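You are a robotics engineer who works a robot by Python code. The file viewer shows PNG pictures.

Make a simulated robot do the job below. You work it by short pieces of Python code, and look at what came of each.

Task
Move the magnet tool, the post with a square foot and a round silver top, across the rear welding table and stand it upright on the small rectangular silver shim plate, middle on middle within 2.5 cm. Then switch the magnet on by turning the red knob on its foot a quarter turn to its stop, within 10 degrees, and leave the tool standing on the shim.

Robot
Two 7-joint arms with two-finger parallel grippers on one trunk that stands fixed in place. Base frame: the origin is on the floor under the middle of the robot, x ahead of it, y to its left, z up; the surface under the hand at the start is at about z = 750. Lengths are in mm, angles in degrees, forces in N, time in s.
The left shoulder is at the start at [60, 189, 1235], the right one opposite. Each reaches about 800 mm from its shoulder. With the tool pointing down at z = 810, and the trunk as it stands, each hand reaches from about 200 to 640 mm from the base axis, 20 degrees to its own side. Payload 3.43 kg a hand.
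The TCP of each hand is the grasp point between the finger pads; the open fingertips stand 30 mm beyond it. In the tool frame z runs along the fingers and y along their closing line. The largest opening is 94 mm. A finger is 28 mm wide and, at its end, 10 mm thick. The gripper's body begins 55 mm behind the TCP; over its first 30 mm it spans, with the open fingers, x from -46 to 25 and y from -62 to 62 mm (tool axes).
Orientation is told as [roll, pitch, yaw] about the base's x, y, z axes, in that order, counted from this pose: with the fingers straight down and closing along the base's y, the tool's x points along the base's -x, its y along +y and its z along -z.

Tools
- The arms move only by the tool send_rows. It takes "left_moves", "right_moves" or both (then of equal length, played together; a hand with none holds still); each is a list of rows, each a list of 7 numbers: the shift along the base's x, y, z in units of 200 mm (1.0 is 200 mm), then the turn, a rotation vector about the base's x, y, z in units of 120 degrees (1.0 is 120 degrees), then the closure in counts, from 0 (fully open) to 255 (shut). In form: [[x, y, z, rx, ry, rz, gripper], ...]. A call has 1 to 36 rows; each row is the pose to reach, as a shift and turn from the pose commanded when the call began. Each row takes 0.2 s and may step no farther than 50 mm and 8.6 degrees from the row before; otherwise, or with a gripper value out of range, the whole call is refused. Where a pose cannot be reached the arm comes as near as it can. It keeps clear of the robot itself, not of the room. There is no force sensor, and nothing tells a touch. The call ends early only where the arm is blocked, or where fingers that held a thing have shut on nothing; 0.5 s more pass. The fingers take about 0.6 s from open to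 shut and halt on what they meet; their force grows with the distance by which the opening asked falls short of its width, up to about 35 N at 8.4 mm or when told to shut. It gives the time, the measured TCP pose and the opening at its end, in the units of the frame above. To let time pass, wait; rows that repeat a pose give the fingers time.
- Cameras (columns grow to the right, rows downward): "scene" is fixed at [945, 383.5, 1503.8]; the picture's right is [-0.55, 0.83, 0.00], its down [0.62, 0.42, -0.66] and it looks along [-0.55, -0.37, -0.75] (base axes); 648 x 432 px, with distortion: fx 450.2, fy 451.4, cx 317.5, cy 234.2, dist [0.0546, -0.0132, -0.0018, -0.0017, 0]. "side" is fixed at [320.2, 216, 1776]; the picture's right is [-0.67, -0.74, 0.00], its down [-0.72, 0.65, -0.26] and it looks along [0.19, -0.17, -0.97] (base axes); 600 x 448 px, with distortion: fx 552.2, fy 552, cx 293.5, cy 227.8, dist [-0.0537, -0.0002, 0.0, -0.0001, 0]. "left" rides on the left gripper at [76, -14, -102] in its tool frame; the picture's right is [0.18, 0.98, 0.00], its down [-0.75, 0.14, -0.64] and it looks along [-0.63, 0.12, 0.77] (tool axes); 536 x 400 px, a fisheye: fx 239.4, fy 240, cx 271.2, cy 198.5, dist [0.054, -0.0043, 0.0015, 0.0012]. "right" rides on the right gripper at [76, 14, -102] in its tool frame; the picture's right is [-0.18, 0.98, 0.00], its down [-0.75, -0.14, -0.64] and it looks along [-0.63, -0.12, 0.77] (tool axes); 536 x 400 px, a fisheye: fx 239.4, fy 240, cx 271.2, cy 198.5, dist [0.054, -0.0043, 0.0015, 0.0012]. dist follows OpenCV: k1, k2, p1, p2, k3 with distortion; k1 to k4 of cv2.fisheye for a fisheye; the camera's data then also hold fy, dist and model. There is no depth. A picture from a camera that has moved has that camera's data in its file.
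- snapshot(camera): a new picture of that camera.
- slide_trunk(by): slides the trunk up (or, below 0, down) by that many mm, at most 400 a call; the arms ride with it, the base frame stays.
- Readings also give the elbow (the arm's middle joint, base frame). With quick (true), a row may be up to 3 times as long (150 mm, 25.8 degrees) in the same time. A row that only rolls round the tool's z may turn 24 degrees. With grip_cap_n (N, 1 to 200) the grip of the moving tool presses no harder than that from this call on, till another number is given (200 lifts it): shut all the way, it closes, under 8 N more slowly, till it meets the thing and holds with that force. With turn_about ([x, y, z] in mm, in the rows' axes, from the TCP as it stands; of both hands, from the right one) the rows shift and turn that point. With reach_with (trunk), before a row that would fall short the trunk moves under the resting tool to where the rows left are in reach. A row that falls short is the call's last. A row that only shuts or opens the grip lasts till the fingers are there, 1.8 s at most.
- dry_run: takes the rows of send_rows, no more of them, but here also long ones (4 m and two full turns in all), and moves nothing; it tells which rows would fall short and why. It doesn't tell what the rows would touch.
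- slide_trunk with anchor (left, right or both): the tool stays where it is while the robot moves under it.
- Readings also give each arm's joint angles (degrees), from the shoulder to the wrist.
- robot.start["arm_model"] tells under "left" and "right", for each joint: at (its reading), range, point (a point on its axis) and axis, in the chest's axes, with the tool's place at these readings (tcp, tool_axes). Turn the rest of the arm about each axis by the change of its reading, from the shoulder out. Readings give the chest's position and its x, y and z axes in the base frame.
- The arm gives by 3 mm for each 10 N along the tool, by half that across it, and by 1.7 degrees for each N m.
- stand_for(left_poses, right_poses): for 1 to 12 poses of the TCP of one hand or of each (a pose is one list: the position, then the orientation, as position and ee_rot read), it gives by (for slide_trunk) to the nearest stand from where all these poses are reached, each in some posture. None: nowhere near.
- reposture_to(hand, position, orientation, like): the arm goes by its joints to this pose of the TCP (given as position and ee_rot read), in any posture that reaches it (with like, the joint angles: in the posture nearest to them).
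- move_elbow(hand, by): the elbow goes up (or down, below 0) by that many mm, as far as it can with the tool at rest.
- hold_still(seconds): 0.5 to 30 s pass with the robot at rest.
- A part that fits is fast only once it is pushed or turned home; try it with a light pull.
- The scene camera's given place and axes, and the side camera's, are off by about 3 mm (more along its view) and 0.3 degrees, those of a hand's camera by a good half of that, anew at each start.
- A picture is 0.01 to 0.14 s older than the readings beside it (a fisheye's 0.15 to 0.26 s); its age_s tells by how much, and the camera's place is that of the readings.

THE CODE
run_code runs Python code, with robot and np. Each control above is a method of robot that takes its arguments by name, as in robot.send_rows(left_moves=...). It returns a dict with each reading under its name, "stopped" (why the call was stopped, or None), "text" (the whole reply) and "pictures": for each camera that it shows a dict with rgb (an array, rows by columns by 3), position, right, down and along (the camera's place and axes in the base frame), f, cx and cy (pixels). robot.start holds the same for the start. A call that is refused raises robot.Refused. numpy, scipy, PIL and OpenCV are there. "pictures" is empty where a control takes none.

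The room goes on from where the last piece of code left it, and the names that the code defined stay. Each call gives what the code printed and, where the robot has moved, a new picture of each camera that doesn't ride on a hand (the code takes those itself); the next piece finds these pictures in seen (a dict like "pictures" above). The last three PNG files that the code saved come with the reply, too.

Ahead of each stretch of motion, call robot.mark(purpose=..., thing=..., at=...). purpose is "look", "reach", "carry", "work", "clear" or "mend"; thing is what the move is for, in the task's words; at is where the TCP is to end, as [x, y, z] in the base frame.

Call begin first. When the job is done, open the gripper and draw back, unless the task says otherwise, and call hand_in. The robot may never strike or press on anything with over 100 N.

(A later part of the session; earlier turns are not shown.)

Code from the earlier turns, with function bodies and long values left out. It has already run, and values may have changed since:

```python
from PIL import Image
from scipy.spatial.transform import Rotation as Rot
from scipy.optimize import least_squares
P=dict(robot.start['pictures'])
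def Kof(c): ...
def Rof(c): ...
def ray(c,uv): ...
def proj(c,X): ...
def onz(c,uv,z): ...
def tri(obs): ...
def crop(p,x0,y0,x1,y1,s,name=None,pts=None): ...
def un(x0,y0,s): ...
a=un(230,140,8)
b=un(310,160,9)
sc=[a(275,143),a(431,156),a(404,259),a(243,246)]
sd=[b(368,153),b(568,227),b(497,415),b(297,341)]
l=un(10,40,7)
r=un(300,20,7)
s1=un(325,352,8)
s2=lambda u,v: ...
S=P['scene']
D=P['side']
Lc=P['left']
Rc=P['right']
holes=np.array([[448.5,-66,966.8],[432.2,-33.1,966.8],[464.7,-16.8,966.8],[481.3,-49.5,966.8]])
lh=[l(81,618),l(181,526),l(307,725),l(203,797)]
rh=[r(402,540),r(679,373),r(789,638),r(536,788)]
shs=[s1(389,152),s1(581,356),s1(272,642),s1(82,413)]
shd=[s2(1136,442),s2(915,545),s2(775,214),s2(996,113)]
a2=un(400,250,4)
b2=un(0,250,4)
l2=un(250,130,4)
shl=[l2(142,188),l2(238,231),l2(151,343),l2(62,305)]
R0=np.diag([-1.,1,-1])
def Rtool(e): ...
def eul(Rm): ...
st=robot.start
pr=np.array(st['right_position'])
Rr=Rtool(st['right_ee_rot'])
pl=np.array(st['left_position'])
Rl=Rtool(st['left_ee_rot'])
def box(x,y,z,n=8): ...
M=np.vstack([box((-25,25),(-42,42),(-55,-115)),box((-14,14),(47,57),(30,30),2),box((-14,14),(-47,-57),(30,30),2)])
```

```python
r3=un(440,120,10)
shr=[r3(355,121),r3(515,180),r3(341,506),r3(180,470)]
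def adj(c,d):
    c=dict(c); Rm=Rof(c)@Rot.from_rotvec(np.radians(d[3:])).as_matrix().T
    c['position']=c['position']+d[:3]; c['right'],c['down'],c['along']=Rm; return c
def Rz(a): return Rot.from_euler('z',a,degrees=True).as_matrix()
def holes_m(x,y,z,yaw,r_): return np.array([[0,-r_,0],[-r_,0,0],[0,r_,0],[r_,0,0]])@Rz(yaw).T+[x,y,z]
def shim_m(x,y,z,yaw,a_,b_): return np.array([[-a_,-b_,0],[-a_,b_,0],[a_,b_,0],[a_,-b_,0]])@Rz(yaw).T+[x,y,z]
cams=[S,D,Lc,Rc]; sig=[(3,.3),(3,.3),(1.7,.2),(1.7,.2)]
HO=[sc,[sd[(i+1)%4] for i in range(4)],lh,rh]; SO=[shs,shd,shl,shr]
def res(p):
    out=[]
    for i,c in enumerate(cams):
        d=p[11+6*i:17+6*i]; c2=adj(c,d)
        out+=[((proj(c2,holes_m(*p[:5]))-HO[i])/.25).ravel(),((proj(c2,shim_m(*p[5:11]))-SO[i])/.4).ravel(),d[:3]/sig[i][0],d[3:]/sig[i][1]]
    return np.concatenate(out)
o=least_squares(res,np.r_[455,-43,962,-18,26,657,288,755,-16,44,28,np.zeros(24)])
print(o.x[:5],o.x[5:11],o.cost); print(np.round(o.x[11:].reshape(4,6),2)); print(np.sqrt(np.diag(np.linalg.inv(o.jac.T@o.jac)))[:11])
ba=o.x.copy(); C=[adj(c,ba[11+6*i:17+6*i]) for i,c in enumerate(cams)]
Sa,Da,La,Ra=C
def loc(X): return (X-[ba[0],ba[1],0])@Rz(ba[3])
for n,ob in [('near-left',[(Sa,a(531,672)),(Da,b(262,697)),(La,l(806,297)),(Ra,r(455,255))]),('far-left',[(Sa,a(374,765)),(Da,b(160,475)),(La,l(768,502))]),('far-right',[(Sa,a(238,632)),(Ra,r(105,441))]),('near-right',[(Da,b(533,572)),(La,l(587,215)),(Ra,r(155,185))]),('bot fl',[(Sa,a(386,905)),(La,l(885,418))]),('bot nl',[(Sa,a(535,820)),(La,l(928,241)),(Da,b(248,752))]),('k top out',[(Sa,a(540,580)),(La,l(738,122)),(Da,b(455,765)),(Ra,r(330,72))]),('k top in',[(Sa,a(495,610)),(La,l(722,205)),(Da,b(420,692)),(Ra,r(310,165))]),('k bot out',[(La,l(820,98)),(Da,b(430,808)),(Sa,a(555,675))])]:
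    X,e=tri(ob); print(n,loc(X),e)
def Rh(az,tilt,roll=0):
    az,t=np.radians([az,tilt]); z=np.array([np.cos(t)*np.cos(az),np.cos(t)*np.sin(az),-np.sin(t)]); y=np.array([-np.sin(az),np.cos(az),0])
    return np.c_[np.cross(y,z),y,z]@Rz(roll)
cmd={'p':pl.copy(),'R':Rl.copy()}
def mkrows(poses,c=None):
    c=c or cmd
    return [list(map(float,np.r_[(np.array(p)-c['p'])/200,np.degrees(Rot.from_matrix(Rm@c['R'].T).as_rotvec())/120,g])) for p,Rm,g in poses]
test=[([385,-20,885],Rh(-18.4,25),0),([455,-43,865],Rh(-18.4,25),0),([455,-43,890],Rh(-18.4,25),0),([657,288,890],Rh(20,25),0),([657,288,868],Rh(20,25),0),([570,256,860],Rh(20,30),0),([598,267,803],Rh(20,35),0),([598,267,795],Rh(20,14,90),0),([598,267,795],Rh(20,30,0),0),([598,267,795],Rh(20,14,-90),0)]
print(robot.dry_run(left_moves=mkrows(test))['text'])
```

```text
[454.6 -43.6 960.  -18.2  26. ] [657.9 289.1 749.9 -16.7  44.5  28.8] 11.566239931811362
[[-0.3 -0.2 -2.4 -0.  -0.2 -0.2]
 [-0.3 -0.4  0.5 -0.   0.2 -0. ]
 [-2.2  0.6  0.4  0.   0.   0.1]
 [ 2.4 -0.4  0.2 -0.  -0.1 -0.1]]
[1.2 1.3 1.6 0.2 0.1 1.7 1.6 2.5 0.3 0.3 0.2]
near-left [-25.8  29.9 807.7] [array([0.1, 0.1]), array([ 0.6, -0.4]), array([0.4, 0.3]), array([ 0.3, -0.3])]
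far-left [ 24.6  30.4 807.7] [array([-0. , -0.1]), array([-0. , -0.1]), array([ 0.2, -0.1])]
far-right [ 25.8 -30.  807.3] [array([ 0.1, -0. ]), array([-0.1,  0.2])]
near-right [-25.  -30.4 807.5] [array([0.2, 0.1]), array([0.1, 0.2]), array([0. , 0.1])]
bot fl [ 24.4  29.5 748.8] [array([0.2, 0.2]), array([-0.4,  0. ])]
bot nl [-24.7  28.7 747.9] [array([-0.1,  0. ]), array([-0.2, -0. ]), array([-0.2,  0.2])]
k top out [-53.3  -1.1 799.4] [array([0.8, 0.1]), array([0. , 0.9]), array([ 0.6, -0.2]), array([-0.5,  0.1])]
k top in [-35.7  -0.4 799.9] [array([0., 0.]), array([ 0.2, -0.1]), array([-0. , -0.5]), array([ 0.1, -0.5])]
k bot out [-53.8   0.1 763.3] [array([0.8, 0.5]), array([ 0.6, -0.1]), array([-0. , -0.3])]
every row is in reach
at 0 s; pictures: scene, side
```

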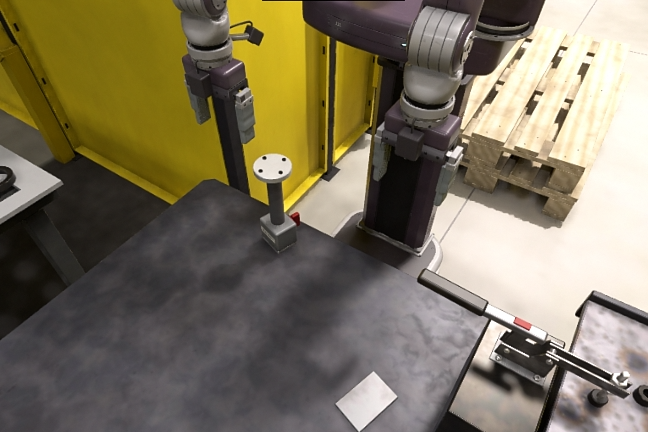

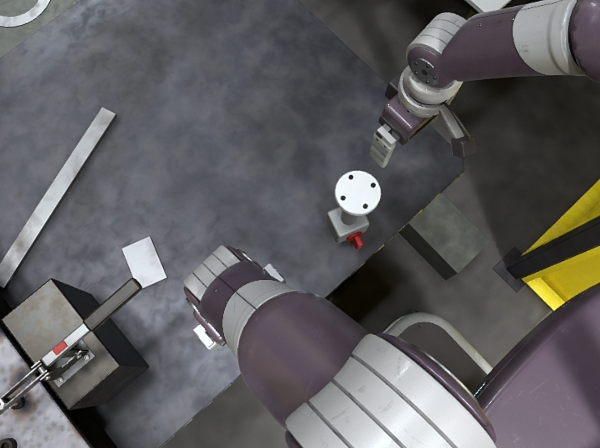

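```python
from scipy.spatial.transform import Slerp
from scipy.spatial import cKDTree
from math import comb
def bez(ps,t):
    n=len(ps)-1; return sum(comb(n,i)*t**i*(1-t)**(n-i)*np.array(p,float) for i,p in enumerate(ps))
def ease(n): t=np.arange(1,n+1)/n; return 0.5-0.5*np.cos(np.pi*t)
def slerp(A,B,t): return Rot.from_rotvec(t*Rot.from_matrix(B@A.T).as_rotvec()).as_matrix()@A
def surf(x,y,z,h=4):
    g=[np.linspace(v[0],v[1],max(2,int(abs(v[1]-v[0])/h)+1)) for v in (x,y,z)]
    G=np.stack(np.meshgrid(*g,indexing='ij'),-1); m=np.ones(G.shape[:3],bool); m[1:-1,1:-1,1:-1]=False
    return G[m]
def cyl(r_,z0,z1,h=4):
    th=np.linspace(0,2*np.pi,int(2*np.pi*r_/h)+1); return np.array([[r_*np.cos(t),r_*np.sin(t),z] for z in np.linspace(z0,z1,int(abs(z1-z0)/h)+2) for t in th])
camR=np.array([[.18,.98,0],[-.75,.14,-.64],[-.63,.12,.77]])
def handparts(w):
    return {'fingers':np.vstack([surf((-14,14),(s*w/2,s*(w/2+10)),(30,0),2) for s in(1,-1)]+[surf((-14,14),(s*w/2,s*(w/2+15)),(0,-68)) for s in(1,-1)]),
     'body':np.vstack([surf((-25,25),(-46,46),(-55,-106)),surf((-46,-25),(-16,16),(-62,-102)),cyl(40,-106,-150),cyl(48,-150,-250)]),
     'cam':surf((-14,14),(-14,14),(0,-30))@camR+[77,-14,-103]}
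def toolpts(x,y,z0,yaw): return np.vstack([surf((-25,25),(-30,30),(0,60)),cyl(14,60,202),cyl(36,200,212),cyl(25,200,212),surf((-54,-25),(-5,5),(15,52))])@Rz(yaw).T+[x,y,z0]
clamp=np.vstack([surf((550,572),(295,480),(985,1012)),surf((502,682),(400,500),(748,930),8)])
rhand=np.vstack(list(handparts(94).values()))@Rr.T+pr
def clear(poses,obs,w=None):
    T={k:cKDTree(v) for k,v in obs.items()}
    for p,Rm,g in poses:
        H={k:v@Rm.T+p for k,v in handparts(w if w else 94*(1-g/255)).items()}
        print(np.array(p),{k:round(min(T[k].query(h)[0].min() for h in H.values())) for k in T},'table',{k:round(h[:,2].min()-748) for k,h in H.items()})
T0=np.array([454.6,-43.6]); yaw0=-18.2; d0=Rz(yaw0)[:,0]
Rg=Rh(yaw0,25); grasp=np.r_[T0,868.]; pre=grasp-80*d0+[0,0,6]
path=[(bez([pl,[365,40,900],pre],t),slerp(Rl,Rg,t),0) for t in ease(14)]
clear(path+[(grasp,Rg,0),(grasp,Rg,175)],{'tool':toolpts(*T0,748,yaw0),'clamp':clamp,'rhand':rhand})
print(robot.dry_run(left_moves=mkrows(path))['text'])
```

```text
[ 422.2  206.2 1036.8] {'tool': 165, 'clamp': 118, 'rhand': 221} table {'fingers': 259, 'body': 343, 'cam': 382}
[ 418.1  193.9 1026.7] {'tool': 150, 'clamp': 124, 'rhand': 209} table {'fingers': 247, 'body': 332, 'cam': 368}
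[ 411.8  174.6 1011.1] {'tool': 129, 'clamp': 135, 'rhand': 192} table {'fingers': 231, 'body': 314, 'cam': 346}
[404.2 150.3 991.5] {'tool': 103, 'clamp': 153, 'rhand': 171} table {'fingers': 210, 'body': 291, 'cam': 317}
[396.3 122.9 970. ] {'tool': 78, 'clamp': 176, 'rhand': 152} table {'fingers': 187, 'body': 265, 'cam': 283}
[389.   94.8 948.5] {'tool': 58, 'clamp': 201, 'rhand': 136} table {'fingers': 165, 'body': 238, 'cam': 247}
[383.1  68.  928.6] {'tool': 49, 'clamp': 228, 'rhand': 127} table {'fingers': 145, 'body': 211, 'cam': 212}
[379.   43.9 911.5] {'tool': 49, 'clamp': 252, 'rhand': 127} table {'fingers': 129, 'body': 188, 'cam': 178}
[376.7  23.5 897.9] {'tool': 46, 'clamp': 272, 'rhand': 131} table {'fingers': 117, 'body': 168, 'cam': 149}
[376.    7.4 887.8] {'tool': 46, 'clamp': 288, 'rhand': 135} table {'fingers': 109, 'body': 152, 'cam': 124}
[376.5  -4.5 881. ] {'tool': 48, 'clamp': 299, 'rhand': 137} table {'fingers': 104, 'body': 140, 'cam': 103}
[377.4 -12.5 876.9] {'tool': 50, 'clamp': 306, 'rhand': 140} table {'fingers': 102, 'body': 132, 'cam': 88}
[378.3 -17.1 874.7] {'tool': 52, 'clamp': 310, 'rhand': 141} table {'fingers': 101, 'body': 128, 'cam': 80}
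[378.6 -18.6 874. ] {'tool': 52, 'clamp': 311, 'rhand': 142} table {'fingers': 101, 'body': 127, 'cam': 77}
[454.6 -43.6 868. ] {'tool': 11, 'clamp': 302, 'rhand': 86} table {'fingers': 95, 'body': 121, 'cam': 71}
[454.6 -43.6 868. ] {'tool': 1, 'clamp': 314, 'rhand': 86} table {'fingers': 95, 'body': 121, 'cam': 71}
every row is in reach
at 0 s; pictures: scene, side
```

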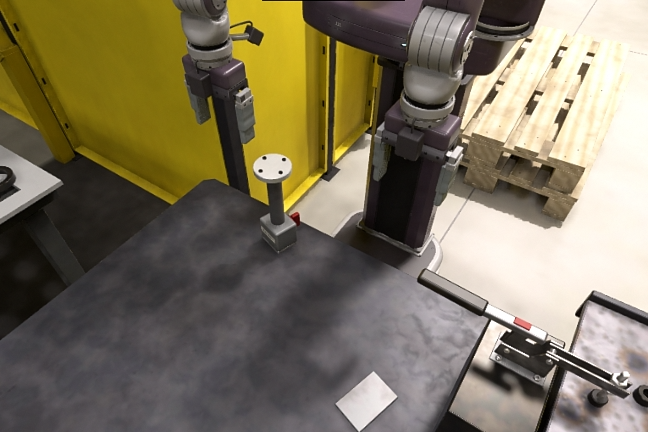

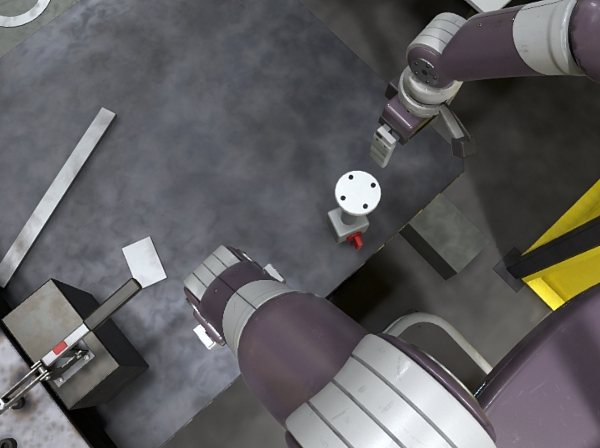

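```python
def go(poses,**kw):
    out=robot.send_rows(left_moves=mkrows(poses),**kw)
    cmd['p']=np.array(poses[-1][0],float); cmd['R']=poses[-1][1].copy()
    print(out['text']); 
    Rm=Rtool(out['left_ee_rot'])
    print('stopped',out['stopped'],'pos err',np.array(out['left_position'])-cmd['p'],'rot err',np.degrees(Rot.from_matrix(Rm@cmd['R'].T).as_rotvec()))
    return out
robot.mark(purpose='reach',thing='magnet tool',at=list(map(float,grasp)))
o1=go(path)
L1=robot.snapshot(camera='left')['pictures']['left']
crop(L1,0,0,536,400,2,'a.png')
```

```text
clock: 3.9
left_position: [376.9, -19.8, 874.8]
left_ee_rot: [-0.4, -64.9, -17.8]
left_grip_width: 94.1
left_joint angles: [-46.8, 39.4, 85.2, 64.2, 26.9, -72.7, 4.6]
left_elbow: [203.7, 34.6, 1236.5]
right_position: [463.5, -138.6, 1037.2]
right_ee_rot: [-0.1, 0.1, 0.0]
right_grip_width: 94.1
right_joint angles: [-7.1, 27.3, 25.1, 91.8, 0.0, 35.7, 7.1]
right_elbow: [277.9, -162.0, 1442.5]
left joints allow a turn about the tool's z of: [180.0, -170.0]
trunk travel left (down, up): [-807.0, 183.0]
chest position: [1.4, 0.4, 1231.3]
chest axes: [[1.0, 0.0, -0.0014], [0.0, 1.0, 0.0005], [0.0014, -0.0005, 1.0]]
stopped None pos err [-1.7 -1.2  0.8] rot err [-0.1  0.1  0. ]
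at 4 s; pictures: scene, side, a.png
```

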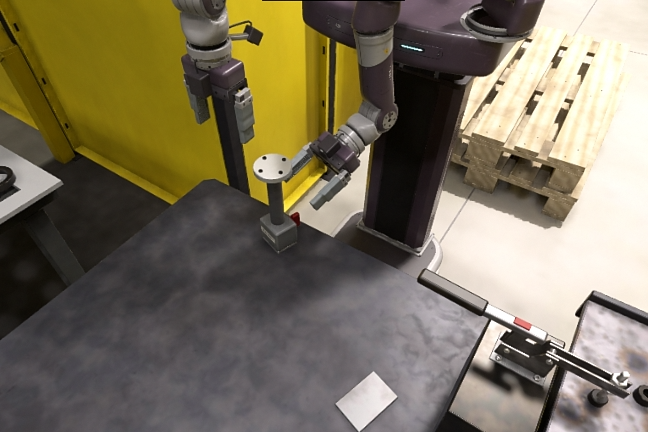

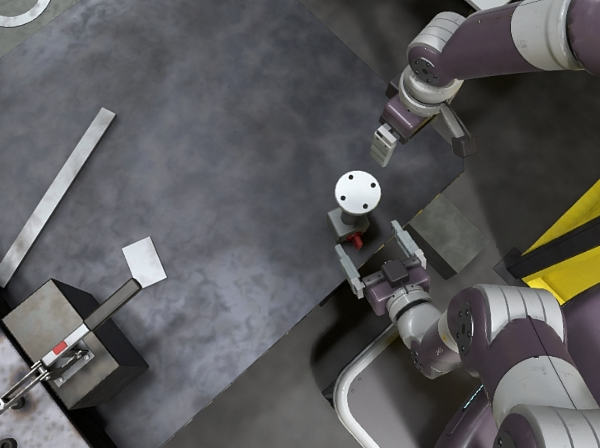

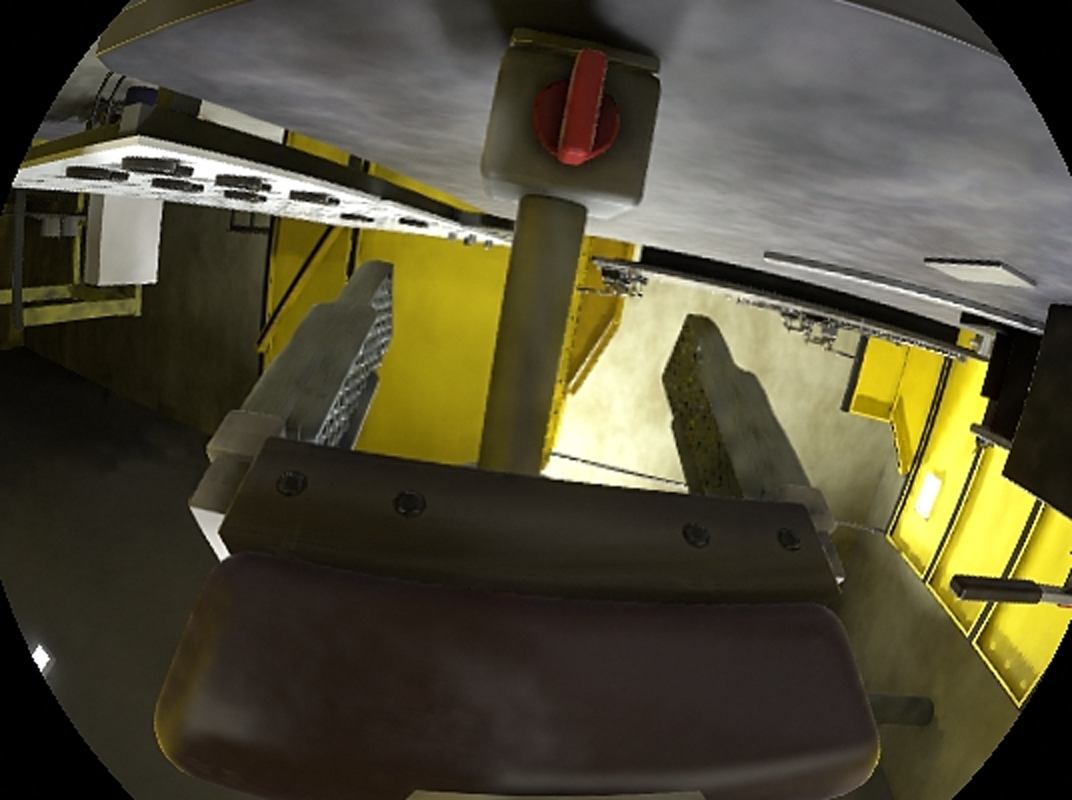

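```python
# left camera correction, in the tool's frame
dpl=Rl.T@ba[23:26]; drl=Rl.T@ba[26:29]
def fixL(c,out):
    Rm=Rtool(out['left_ee_rot']); return adj(c,np.r_[Rm@dpl,Rm@drl])
L1a=fixL(L1,o1)
p1=np.array(o1['left_position']);R1=Rtool(o1['left_ee_rot'])
print(dpl,(L1['position']-p1)@R1)
def bright(c,g=0.6):
    c=dict(c); c['rgb']=(255*(c['rgb']/255.)**g).astype(np.uint8); return c
crop(bright(L1a),228,5,344,125,8,'a.png')
th=np.linspace(0,2*np.pi,36)
mod=np.vstack([box((-25,25),(-30,30),(0,60)),box((-54,-32),(-5,5),(16,52)),np.c_[-32+0*th,16*np.cos(th),34+16*np.sin(th)]])
crop(bright(L1a),228,5,344,125,8,'b.png',mod@Rz(yaw0).T+np.r_[T0,748])
F=np.vstack([box((-14,14),(47,57),(30,0),4),box((-14,14),(-47,-57),(30,0),4)])
crop(bright(L1a),130,100,420,260,4,'c.png',np.vstack([F@R1.T+p1,cyl(14,60,200,20)+np.r_[T0,748]]))
```

```text
[ 2.2  0.6 -0.4] [  75.4  -13.3 -103.4]
at 4 s; pictures: a.png, b.png, c.png
```

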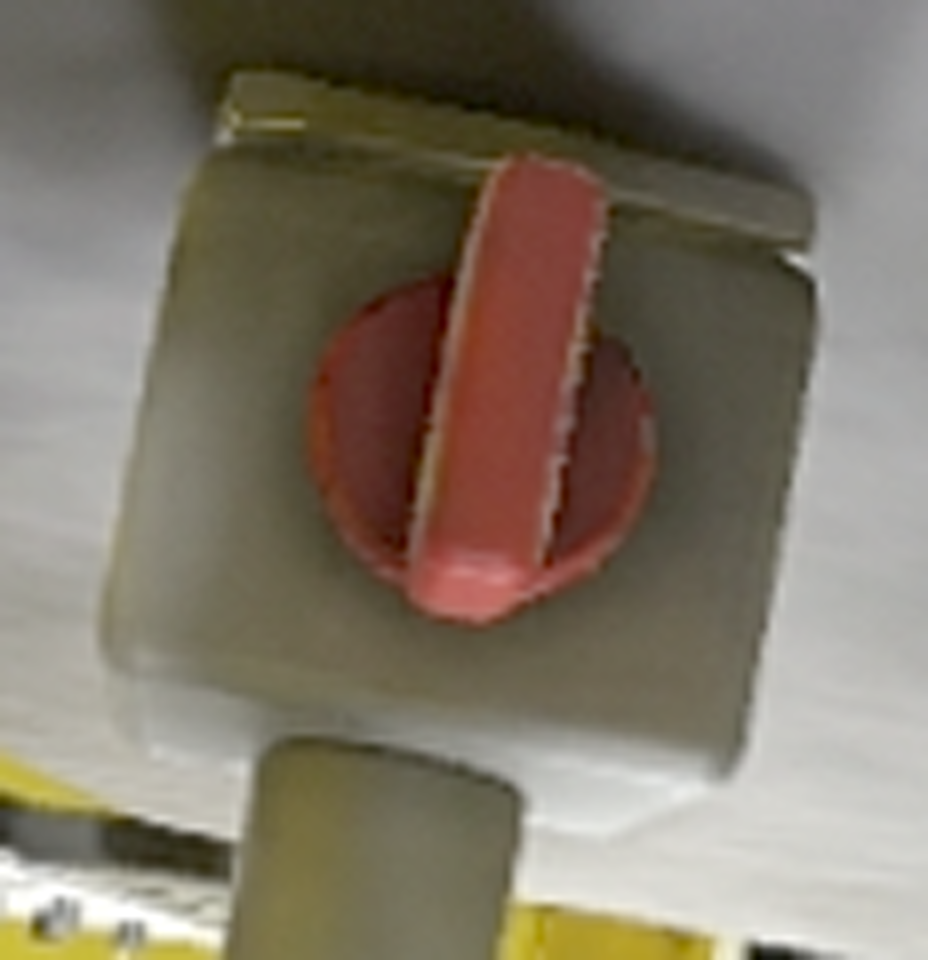

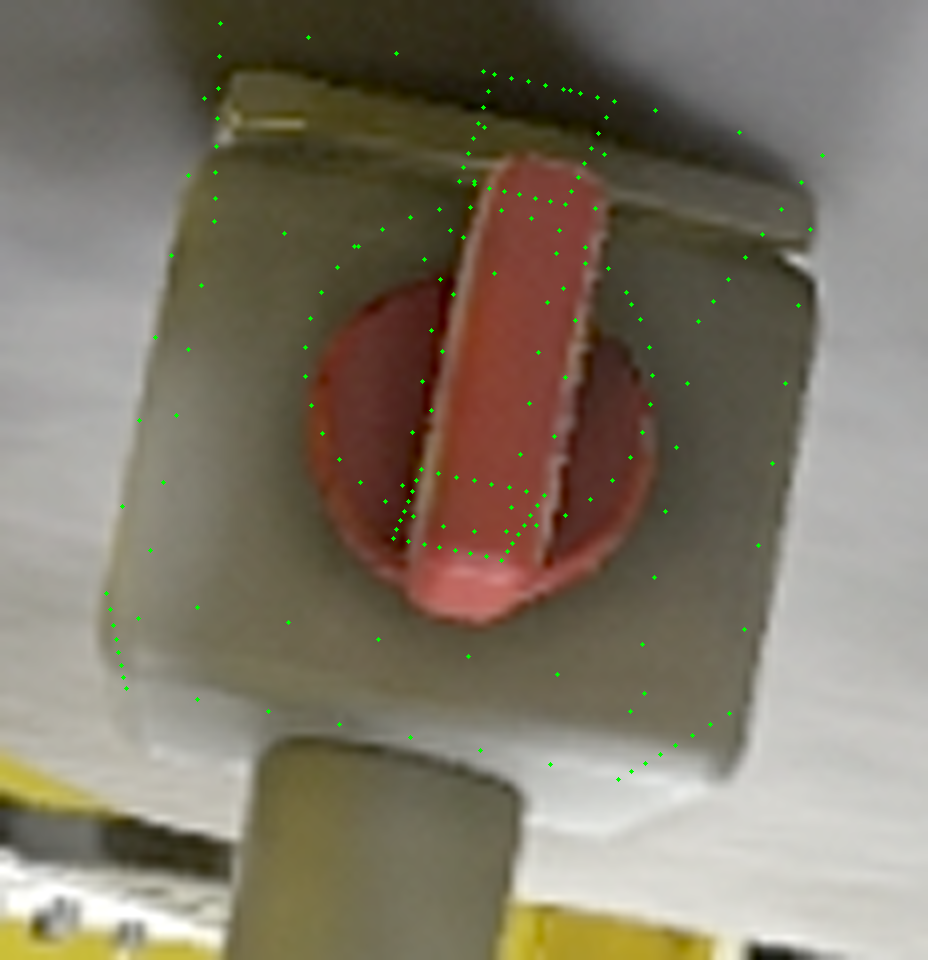

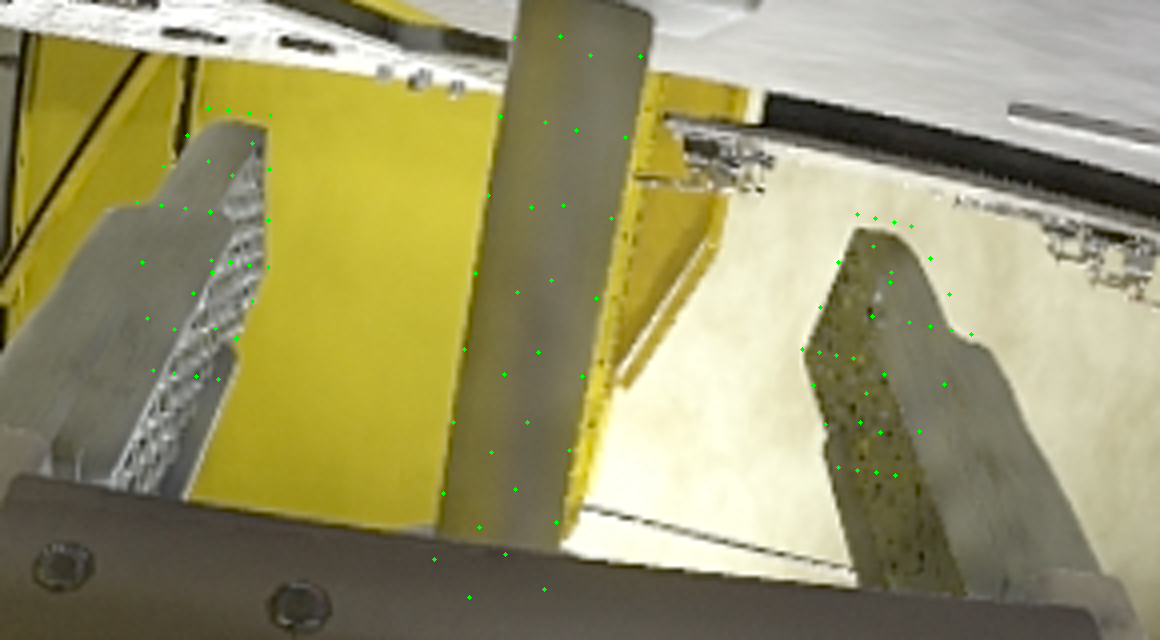

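```python
k=un(228,5,8)
c0=np.array([76,-14,-102.])
def toolpose_from_cam(c):
    u,s_,vt=np.linalg.svd(camR); Rm=Rof(c).T@(u@vt); return c['position']-Rm@c0,Rm
print(toolpose_from_cam(Lc)[0],eul(toolpose_from_cam(Lc)[1]),toolpose_from_cam(L1)[0],eul(toolpose_from_cam(L1)[1]))
feat={'bot nl':[(0,a(535,820)),(2,l(928,241)),(1,b(248,752)),(4,k(812,190))],
 'bot fl':[(0,a(386,905)),(2,l(885,418))],
 'bot nr':[(4,k(233,72))],
 'top nl':[(0,a(531,672)),(1,b(262,697)),(2,l(806,297)),(3,r(455,255)),(4,k(728,765))],
 'top nr':[(1,b(533,572)),(2,l(587,215)),(3,r(155,185)),(4,k(115,668))],
 'k top out':[(0,a(540,580)),(2,l(738,122)),(1,b(455,765)),(3,r(330,72)),(4,k(477,568))],
 'k top in':[(0,a(495,610)),(2,l(722,205)),(1,b(420,692)),(3,r(310,165)),(4,k(465,620))],
 'k bot out':[(2,l(820,98)),(1,b(430,808)),(0,a(555,675)),(4,k(553,163))]}
names=[n for n in feat if len(feat[n])>1]
def cams2(p):
    cs=[adj(c,p[11+6*i:17+6*i]) for i,c in enumerate(cams)]
    cs.append(adj(L1,np.r_[R1@Rl.T@p[23:26],R1@Rl.T@p[26:29]]+p[35:41])); return cs
def res2(p):
    cs=cams2(p); out=[res(p[:35]),p[35:38]/.7,p[38:41]/.1]
    for j,n in enumerate(names):
        for i,uv in feat[n]: out.append((proj(cs[i],p[41+3*j:44+3*j])[0]-uv)/(1 if i==4 else .6))
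    out.append((proj(cs[4],shim_m(*p[5:11]))[[0,1,3]]-np.array([[1000,262],[1037,285],[924,260]])/2+.25).ravel()/1)
    return np.concatenate(out)
x0=np.r_[ba,np.zeros(6),np.concatenate([tri([((C+[L1a])[i],uv) for i,uv in feat[n]])[0] for n in names])]
o=least_squares(res2,x0); b2_=o.x; print(o.cost,b2_[:5],b2_[5:11]); print(b2_[11:41].reshape(5,6))
for j,n in enumerate(names): print(n,(b2_[41+3*j:44+3*j]-[b2_[0],b2_[1],0])@Rz(b2_[3]))
cs=cams2(b2_)
def onx(c,uv,x,org,yaw):
    o_,d=ray(c,uv); o_=(o_-org)@Rz(yaw); d=d@Rz(yaw); return o_+d*(x-o_[0])/d[0]
org=np.array([b2_[0],b2_[1],0])
for n,uv,x in [('bot nr',k(233,72),-25),('bot nl',k(812,190),-25),('disc l',k(307,415),-30),('disc r',k(658,455),-30),('disc c',k(483,435),-30),('fin l',k(443,350),-53),('fin r',k(583,370),-53)]: print(n,onx(cs[4],uv,x,org,b2_[3]))
crop(bright(L1a),440,110,536,160,10,'a.png')
```

```text
[ 422.2  209.8 1042.5] [-0.   0.   0.1] [376.1 -19.1 876. ] [ -0.5 -65.  -17.8]
25.878118177030522 [453.2 -43.2 963.3 -18.3  25.8] [655.4 287.3 753.8 -16.7  44.3  28.7]
[[-1.8 -1.7 -3.9 -0.1 -0.  -0.2]
 [-0.8  0.5 -0.6 -0.2  0.2 -0. ]
 [-3.5 -0.4  1.7 -0.1 -0.1  0.1]
 [ 2.1  0.7  1.6  0.1  0.  -0.2]
 [-0.1 -0.2 -0.5  0.  -0.  -0. ]]
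bot nl [-24.5  27.9 751.5]
bot fl [ 24.2  29.6 754.3]
top nl [-25.6  29.4 812.3]
top nr [-25.1 -29.9 813.9]
k top out [-53.2  -0.7 805.7]
k top in [-35.5   0.1 805.9]
k bot out [-53.4  -0.2 769.5]
bot nr [-25.  -29.6 752.4]
bot nl [-25.   27.8 751.3]
disc l [-30.  -16.3 788.4]
disc r [-30.   16.3 785.2]
disc c [-30.   -0.1 787. ]
fin l [-53.   -6.5 788.3]
fin r [-53.    4.9 787.4]
at 4 s; pictures: a.png
```

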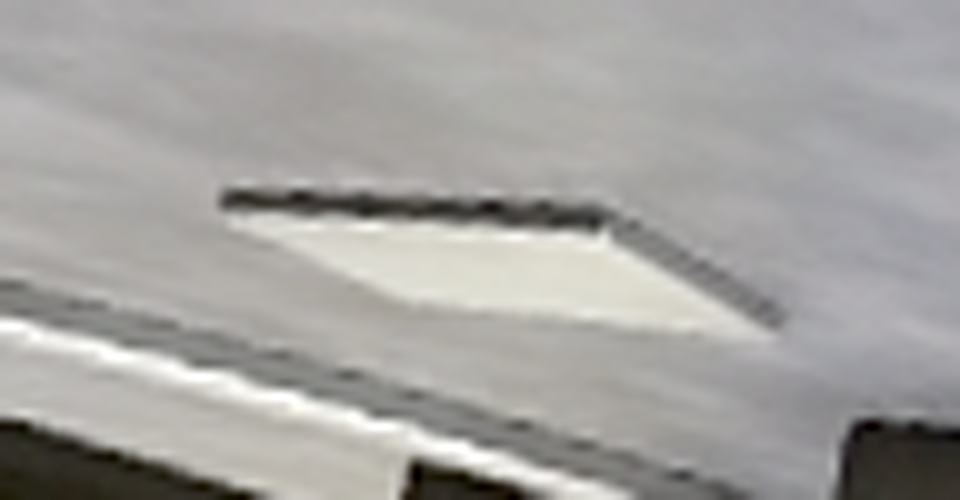

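```python
cmd['p']=cmd['p']+[-1.9,-0.7,1.7]
T0=np.array([453.4,-43.3]); grasp=np.r_[T0,870.]
p0=cmd['p'].copy()
path=[(p0+(grasp-p0)*t,Rg,int(80*t)) for t in ease(6)]+[(grasp,Rg,255)]
o2=go(path)
L2=robot.snapshot(camera='left')['pictures']['left']
R2=robot.snapshot(camera='right')['pictures']['right']
print(toolpose_from_cam(L2)[0])
crop(bright(L2),0,0,536,400,2,'a.png'); crop(R2,260,0,536,200,4,'b.png')
```

```text
clock: 6.0
left_position: [456.1, -42.9, 869.8]
left_ee_rot: [0.1, -65.0, -18.3]
left_grip_width: 34.0
left_joint angles: [-38.8, 47.1, 75.2, 55.3, 21.2, -62.8, -1.1]
left_elbow: [241.3, 47.2, 1226.8]
right_position: [463.6, -138.2, 1037.2]
right_ee_rot: [-0.1, 0.1, 0.1]
right_grip_width: 94.1
right_joint angles: [-7.1, 27.2, 25.2, 91.9, 0.0, 35.7, 7.1]
right_elbow: [277.9, -162.0, 1442.5]
left joints allow a turn about the tool's z of: [170.0, -170.0]
trunk travel left (down, up): [-804.0, 186.0]
chest position: [1.9, 0.8, 1231.3]
chest axes: [[1.0, 0.0001, -0.0019], [-0.0001, 1.0, 0.0002], [0.0019, -0.0002, 1.0]]
stopped None pos err [ 2.7  0.4 -0.2] rot err [ 0. -0. -0.]
[453.8 -42.7 871.2]
at 6 s; pictures: scene, side, a.png, b.png
```

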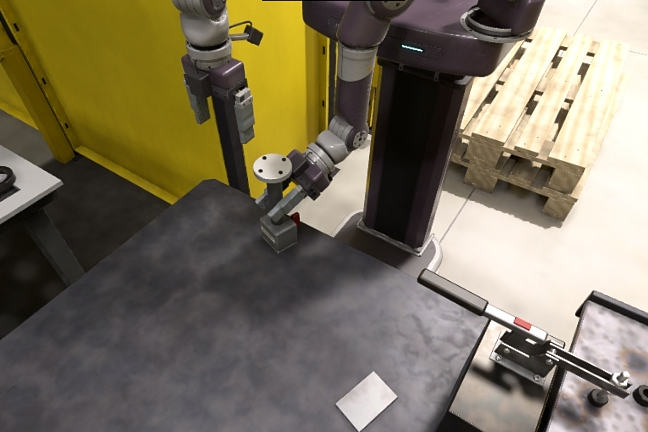

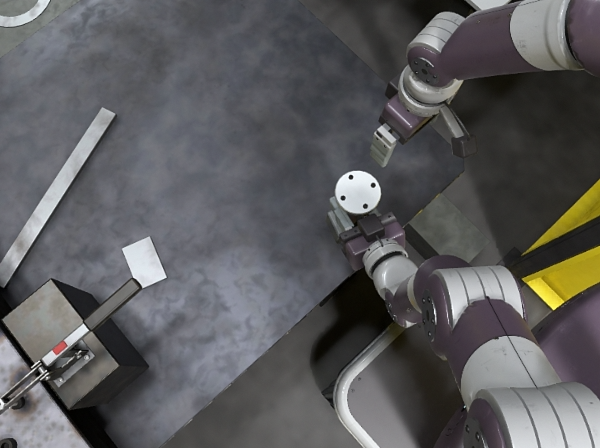

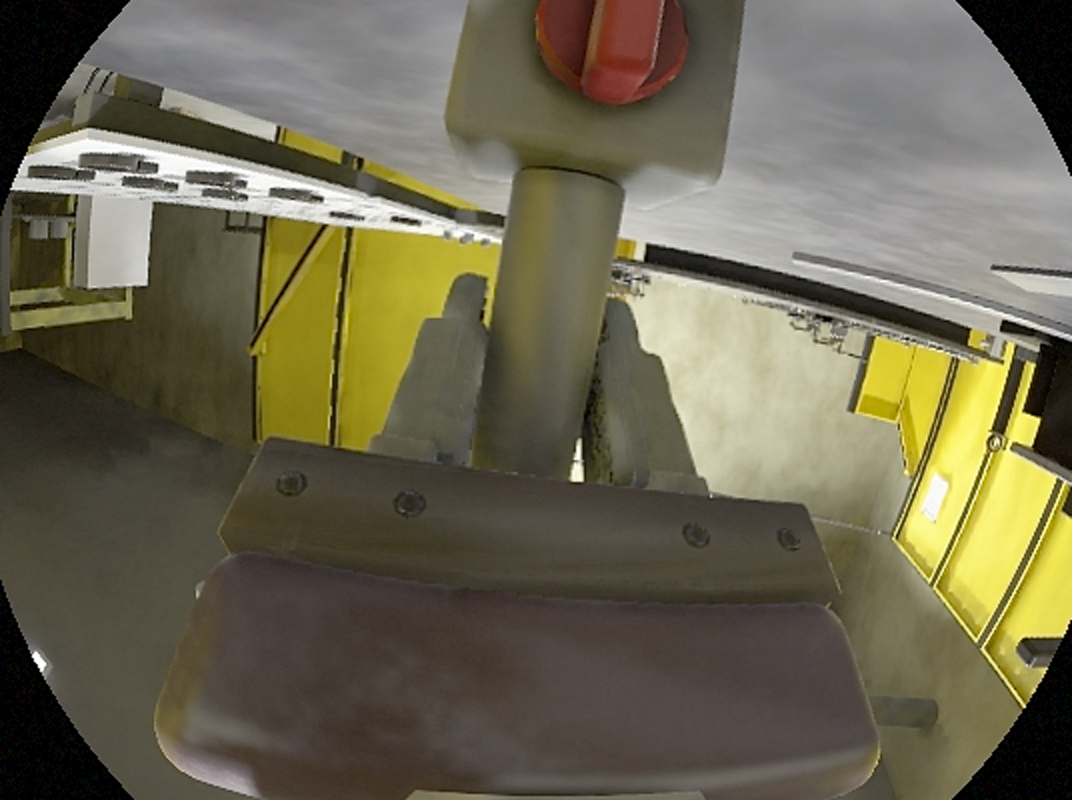

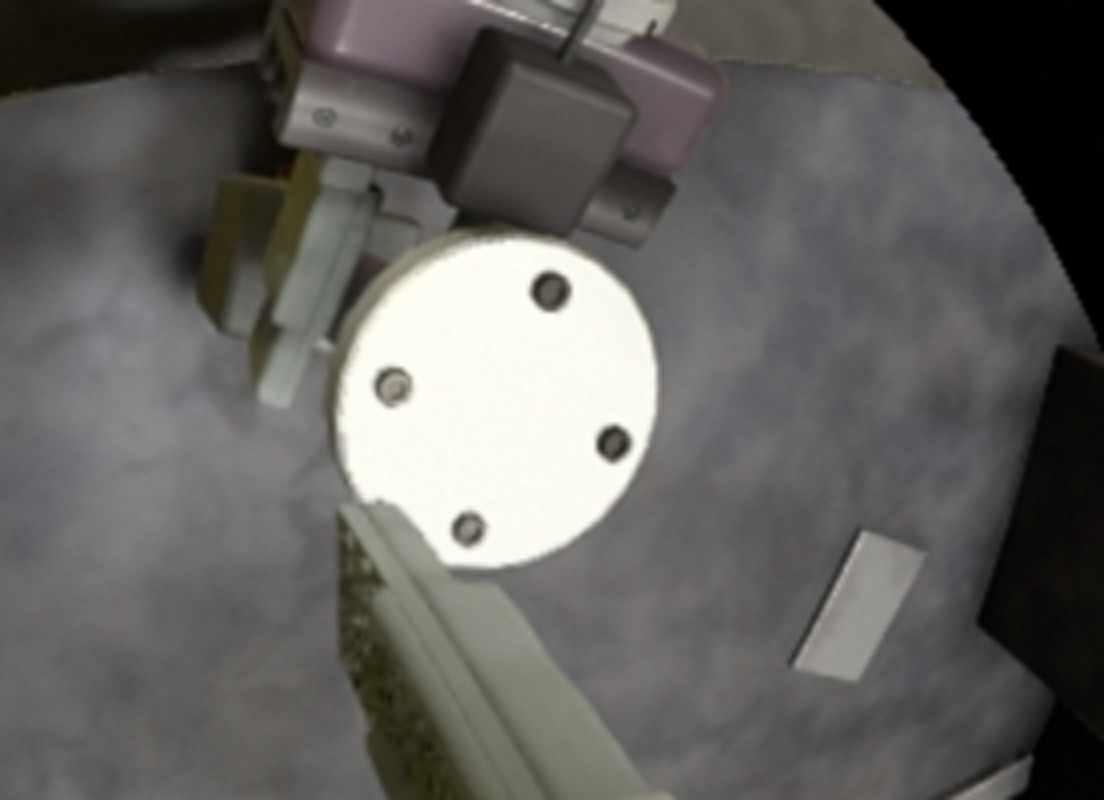

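```python
sn=robot.snapshot(camera='left'); print({k_:v for k_,v in sn.items() if k_!='pictures'})
L2=sn['pictures']['left']
R2=robot.snapshot(camera='right')['pictures']['right']
pp,RR=toolpose_from_cam(L2); print(pp,eul(RR))
F=np.vstack([box((-14,14),(13,23),(30,0),4),box((-14,14),(-13,-23),(30,0),4)])
crop(bright(L2),150,0,400,260,4,'a.png',F@RR.T+pp); crop(R2,260,0,536,200,4,'b.png')
```

```text
{'stopped': None, 'text': 'taken', 'taken': ''}
[453.8 -42.7 871.2] [  0.4 -65.  -18.4]
at 6 s; pictures: a.png, b.png
```

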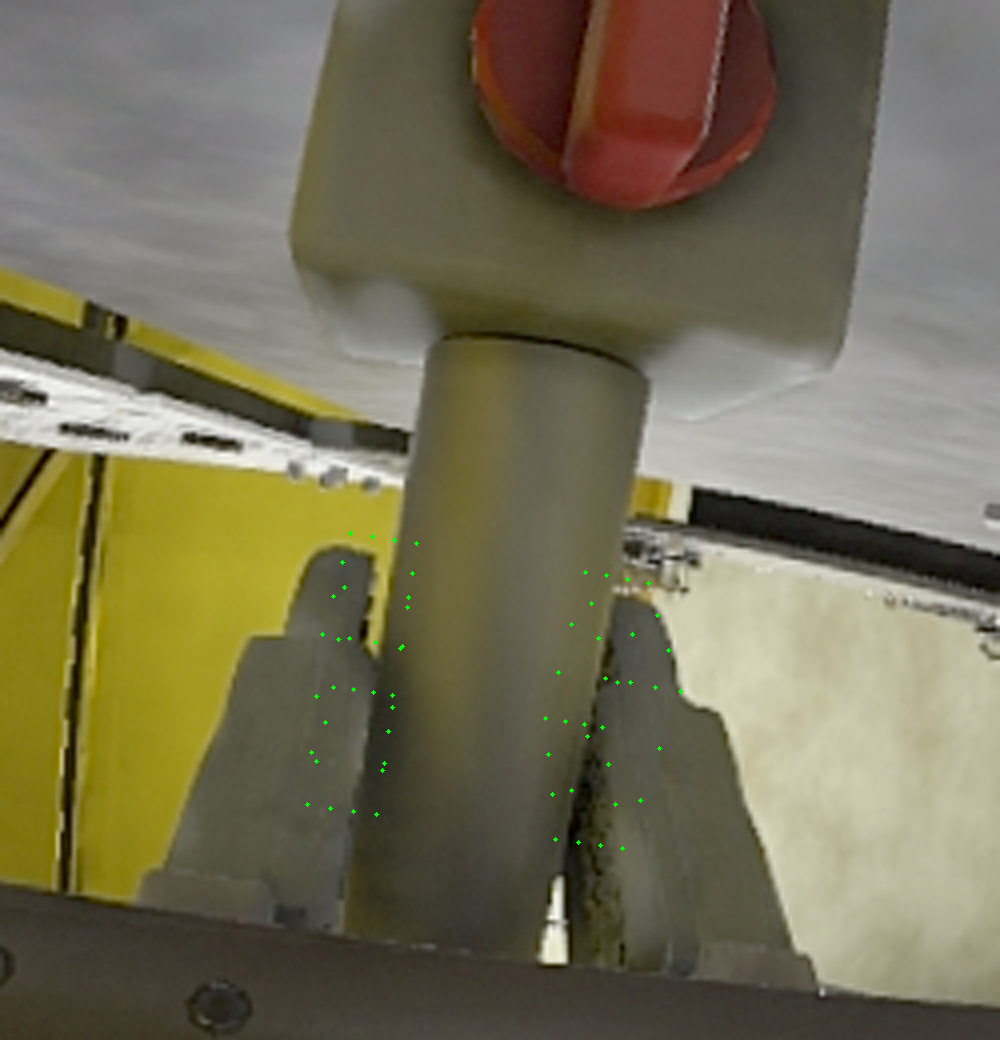

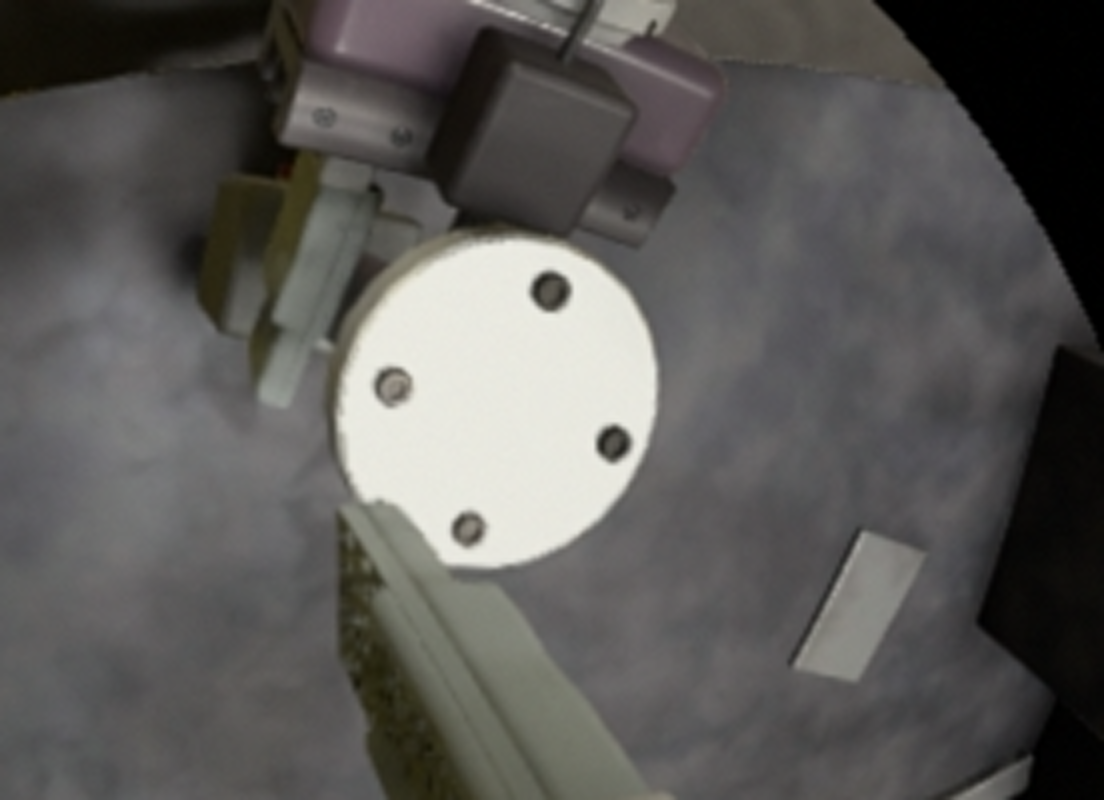

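```python
h=robot.hold_still(seconds=0.5); print(h['text'])
L2b=robot.snapshot(camera='left')['pictures']['left']
crop(bright(L2b),200,110,340,260,7,'a.png')
R2=robot.snapshot(camera='right')['pictures']['right']
crop(bright(R2),300,20,400,120,9,'b.png')
S2=robot.snapshot(camera='scene')['pictures']['scene']
crop(bright(S2),240,140,350,260,8,'c.png')
```

```text
clock: 6.5
left_position: [456.1, -42.9, 869.8]
left_ee_rot: [0.1, -65.0, -18.3]
left_grip_width: 34.0
left_joint angles: [-38.7, 47.1, 75.1, 55.2, 21.1, -62.8, -1.1]
left_elbow: [241.3, 47.2, 1226.8]
right_position: [463.5, -138.2, 1037.3]
right_ee_rot: [-0.1, 0.1, 0.0]
right_grip_width: 94.1
right_joint angles: [-7.1, 27.3, 25.2, 91.9, 0.0, 35.7, 7.1]
right_elbow: [277.9, -162.0, 1442.5]
trunk travel left (down, up): [-804.0, 186.0]
chest position: [1.7, 0.9, 1231.3]
chest axes: [[1.0, 0.0001, -0.0017], [-0.0001, 1.0, 0.0001], [0.0017, -0.0001, 1.0]]
at 7 s; pictures: scene, side, a.png, b.png, c.png
```

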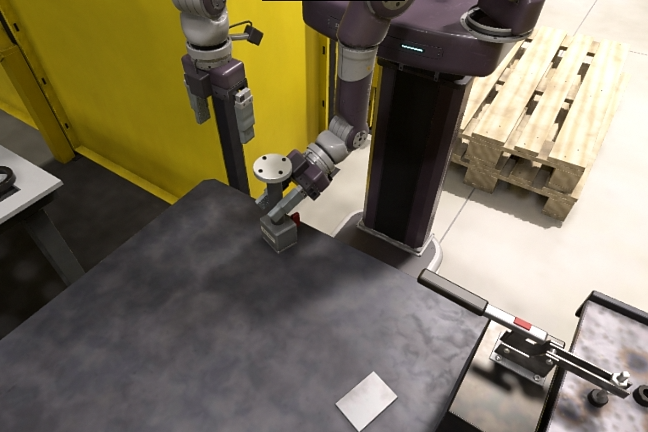

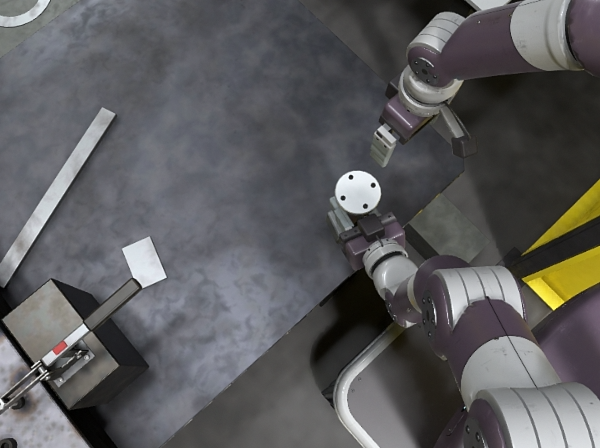

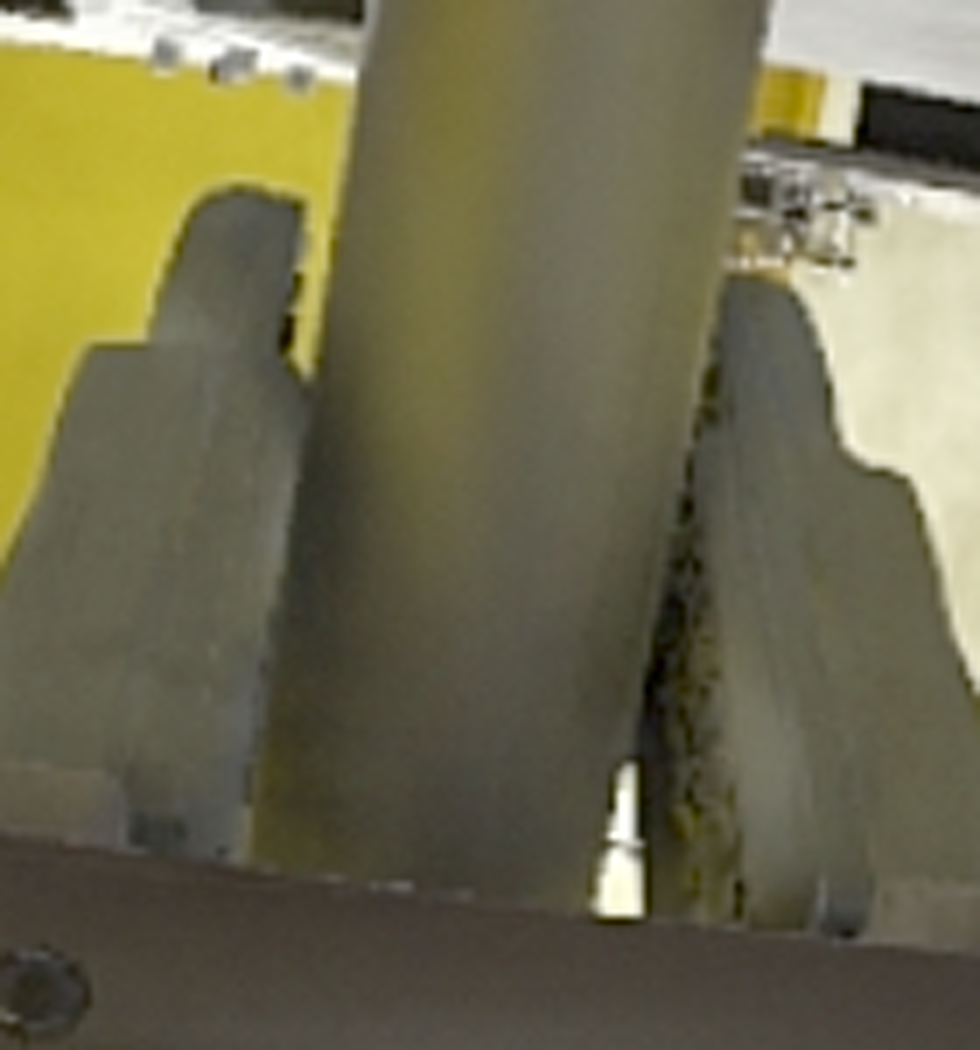

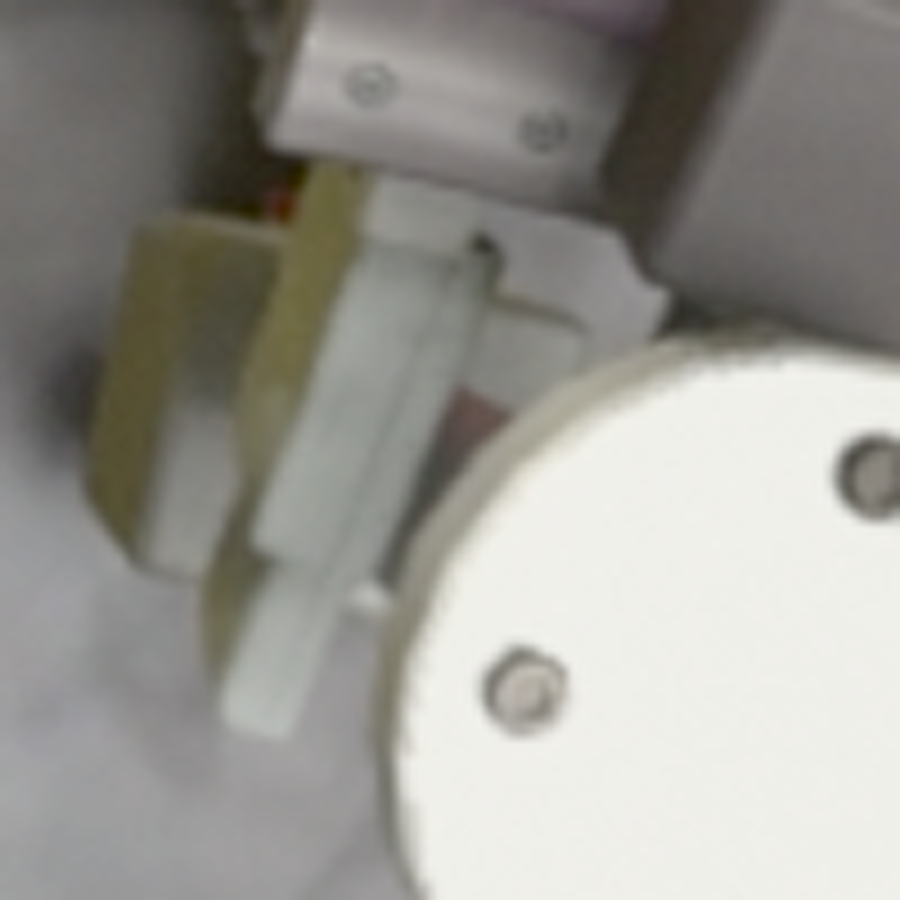

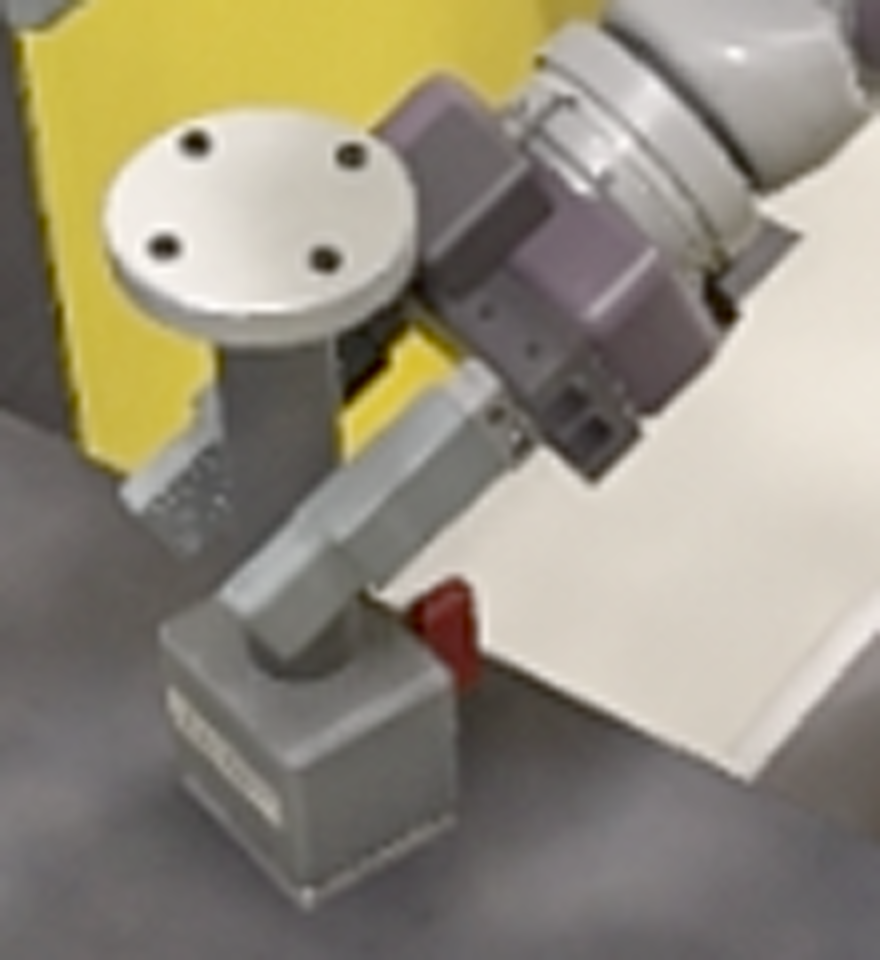

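```python
pp1,RR1=toolpose_from_cam(L1)
i1=crop(bright(L1),110,120,210,240,7); i2=crop(bright(L1),320,145,420,265,7)
Image.fromarray(np.hstack([i1,i2])).save('a.png')
i1=crop(bright(Lc),110,120,210,240,7); i2=crop(bright(Lc),320,145,420,265,7)
Image.fromarray(np.hstack([i1,i2])).save('b.png')
i1=crop(bright(Rc),120,140,220,260,7); i2=crop(bright(Rc),330,110,430,230,7)
Image.fromarray(np.hstack([i1,i2])).save('c.png')
```

```text
at 7 s; pictures: a.png, b.png, c.png
```

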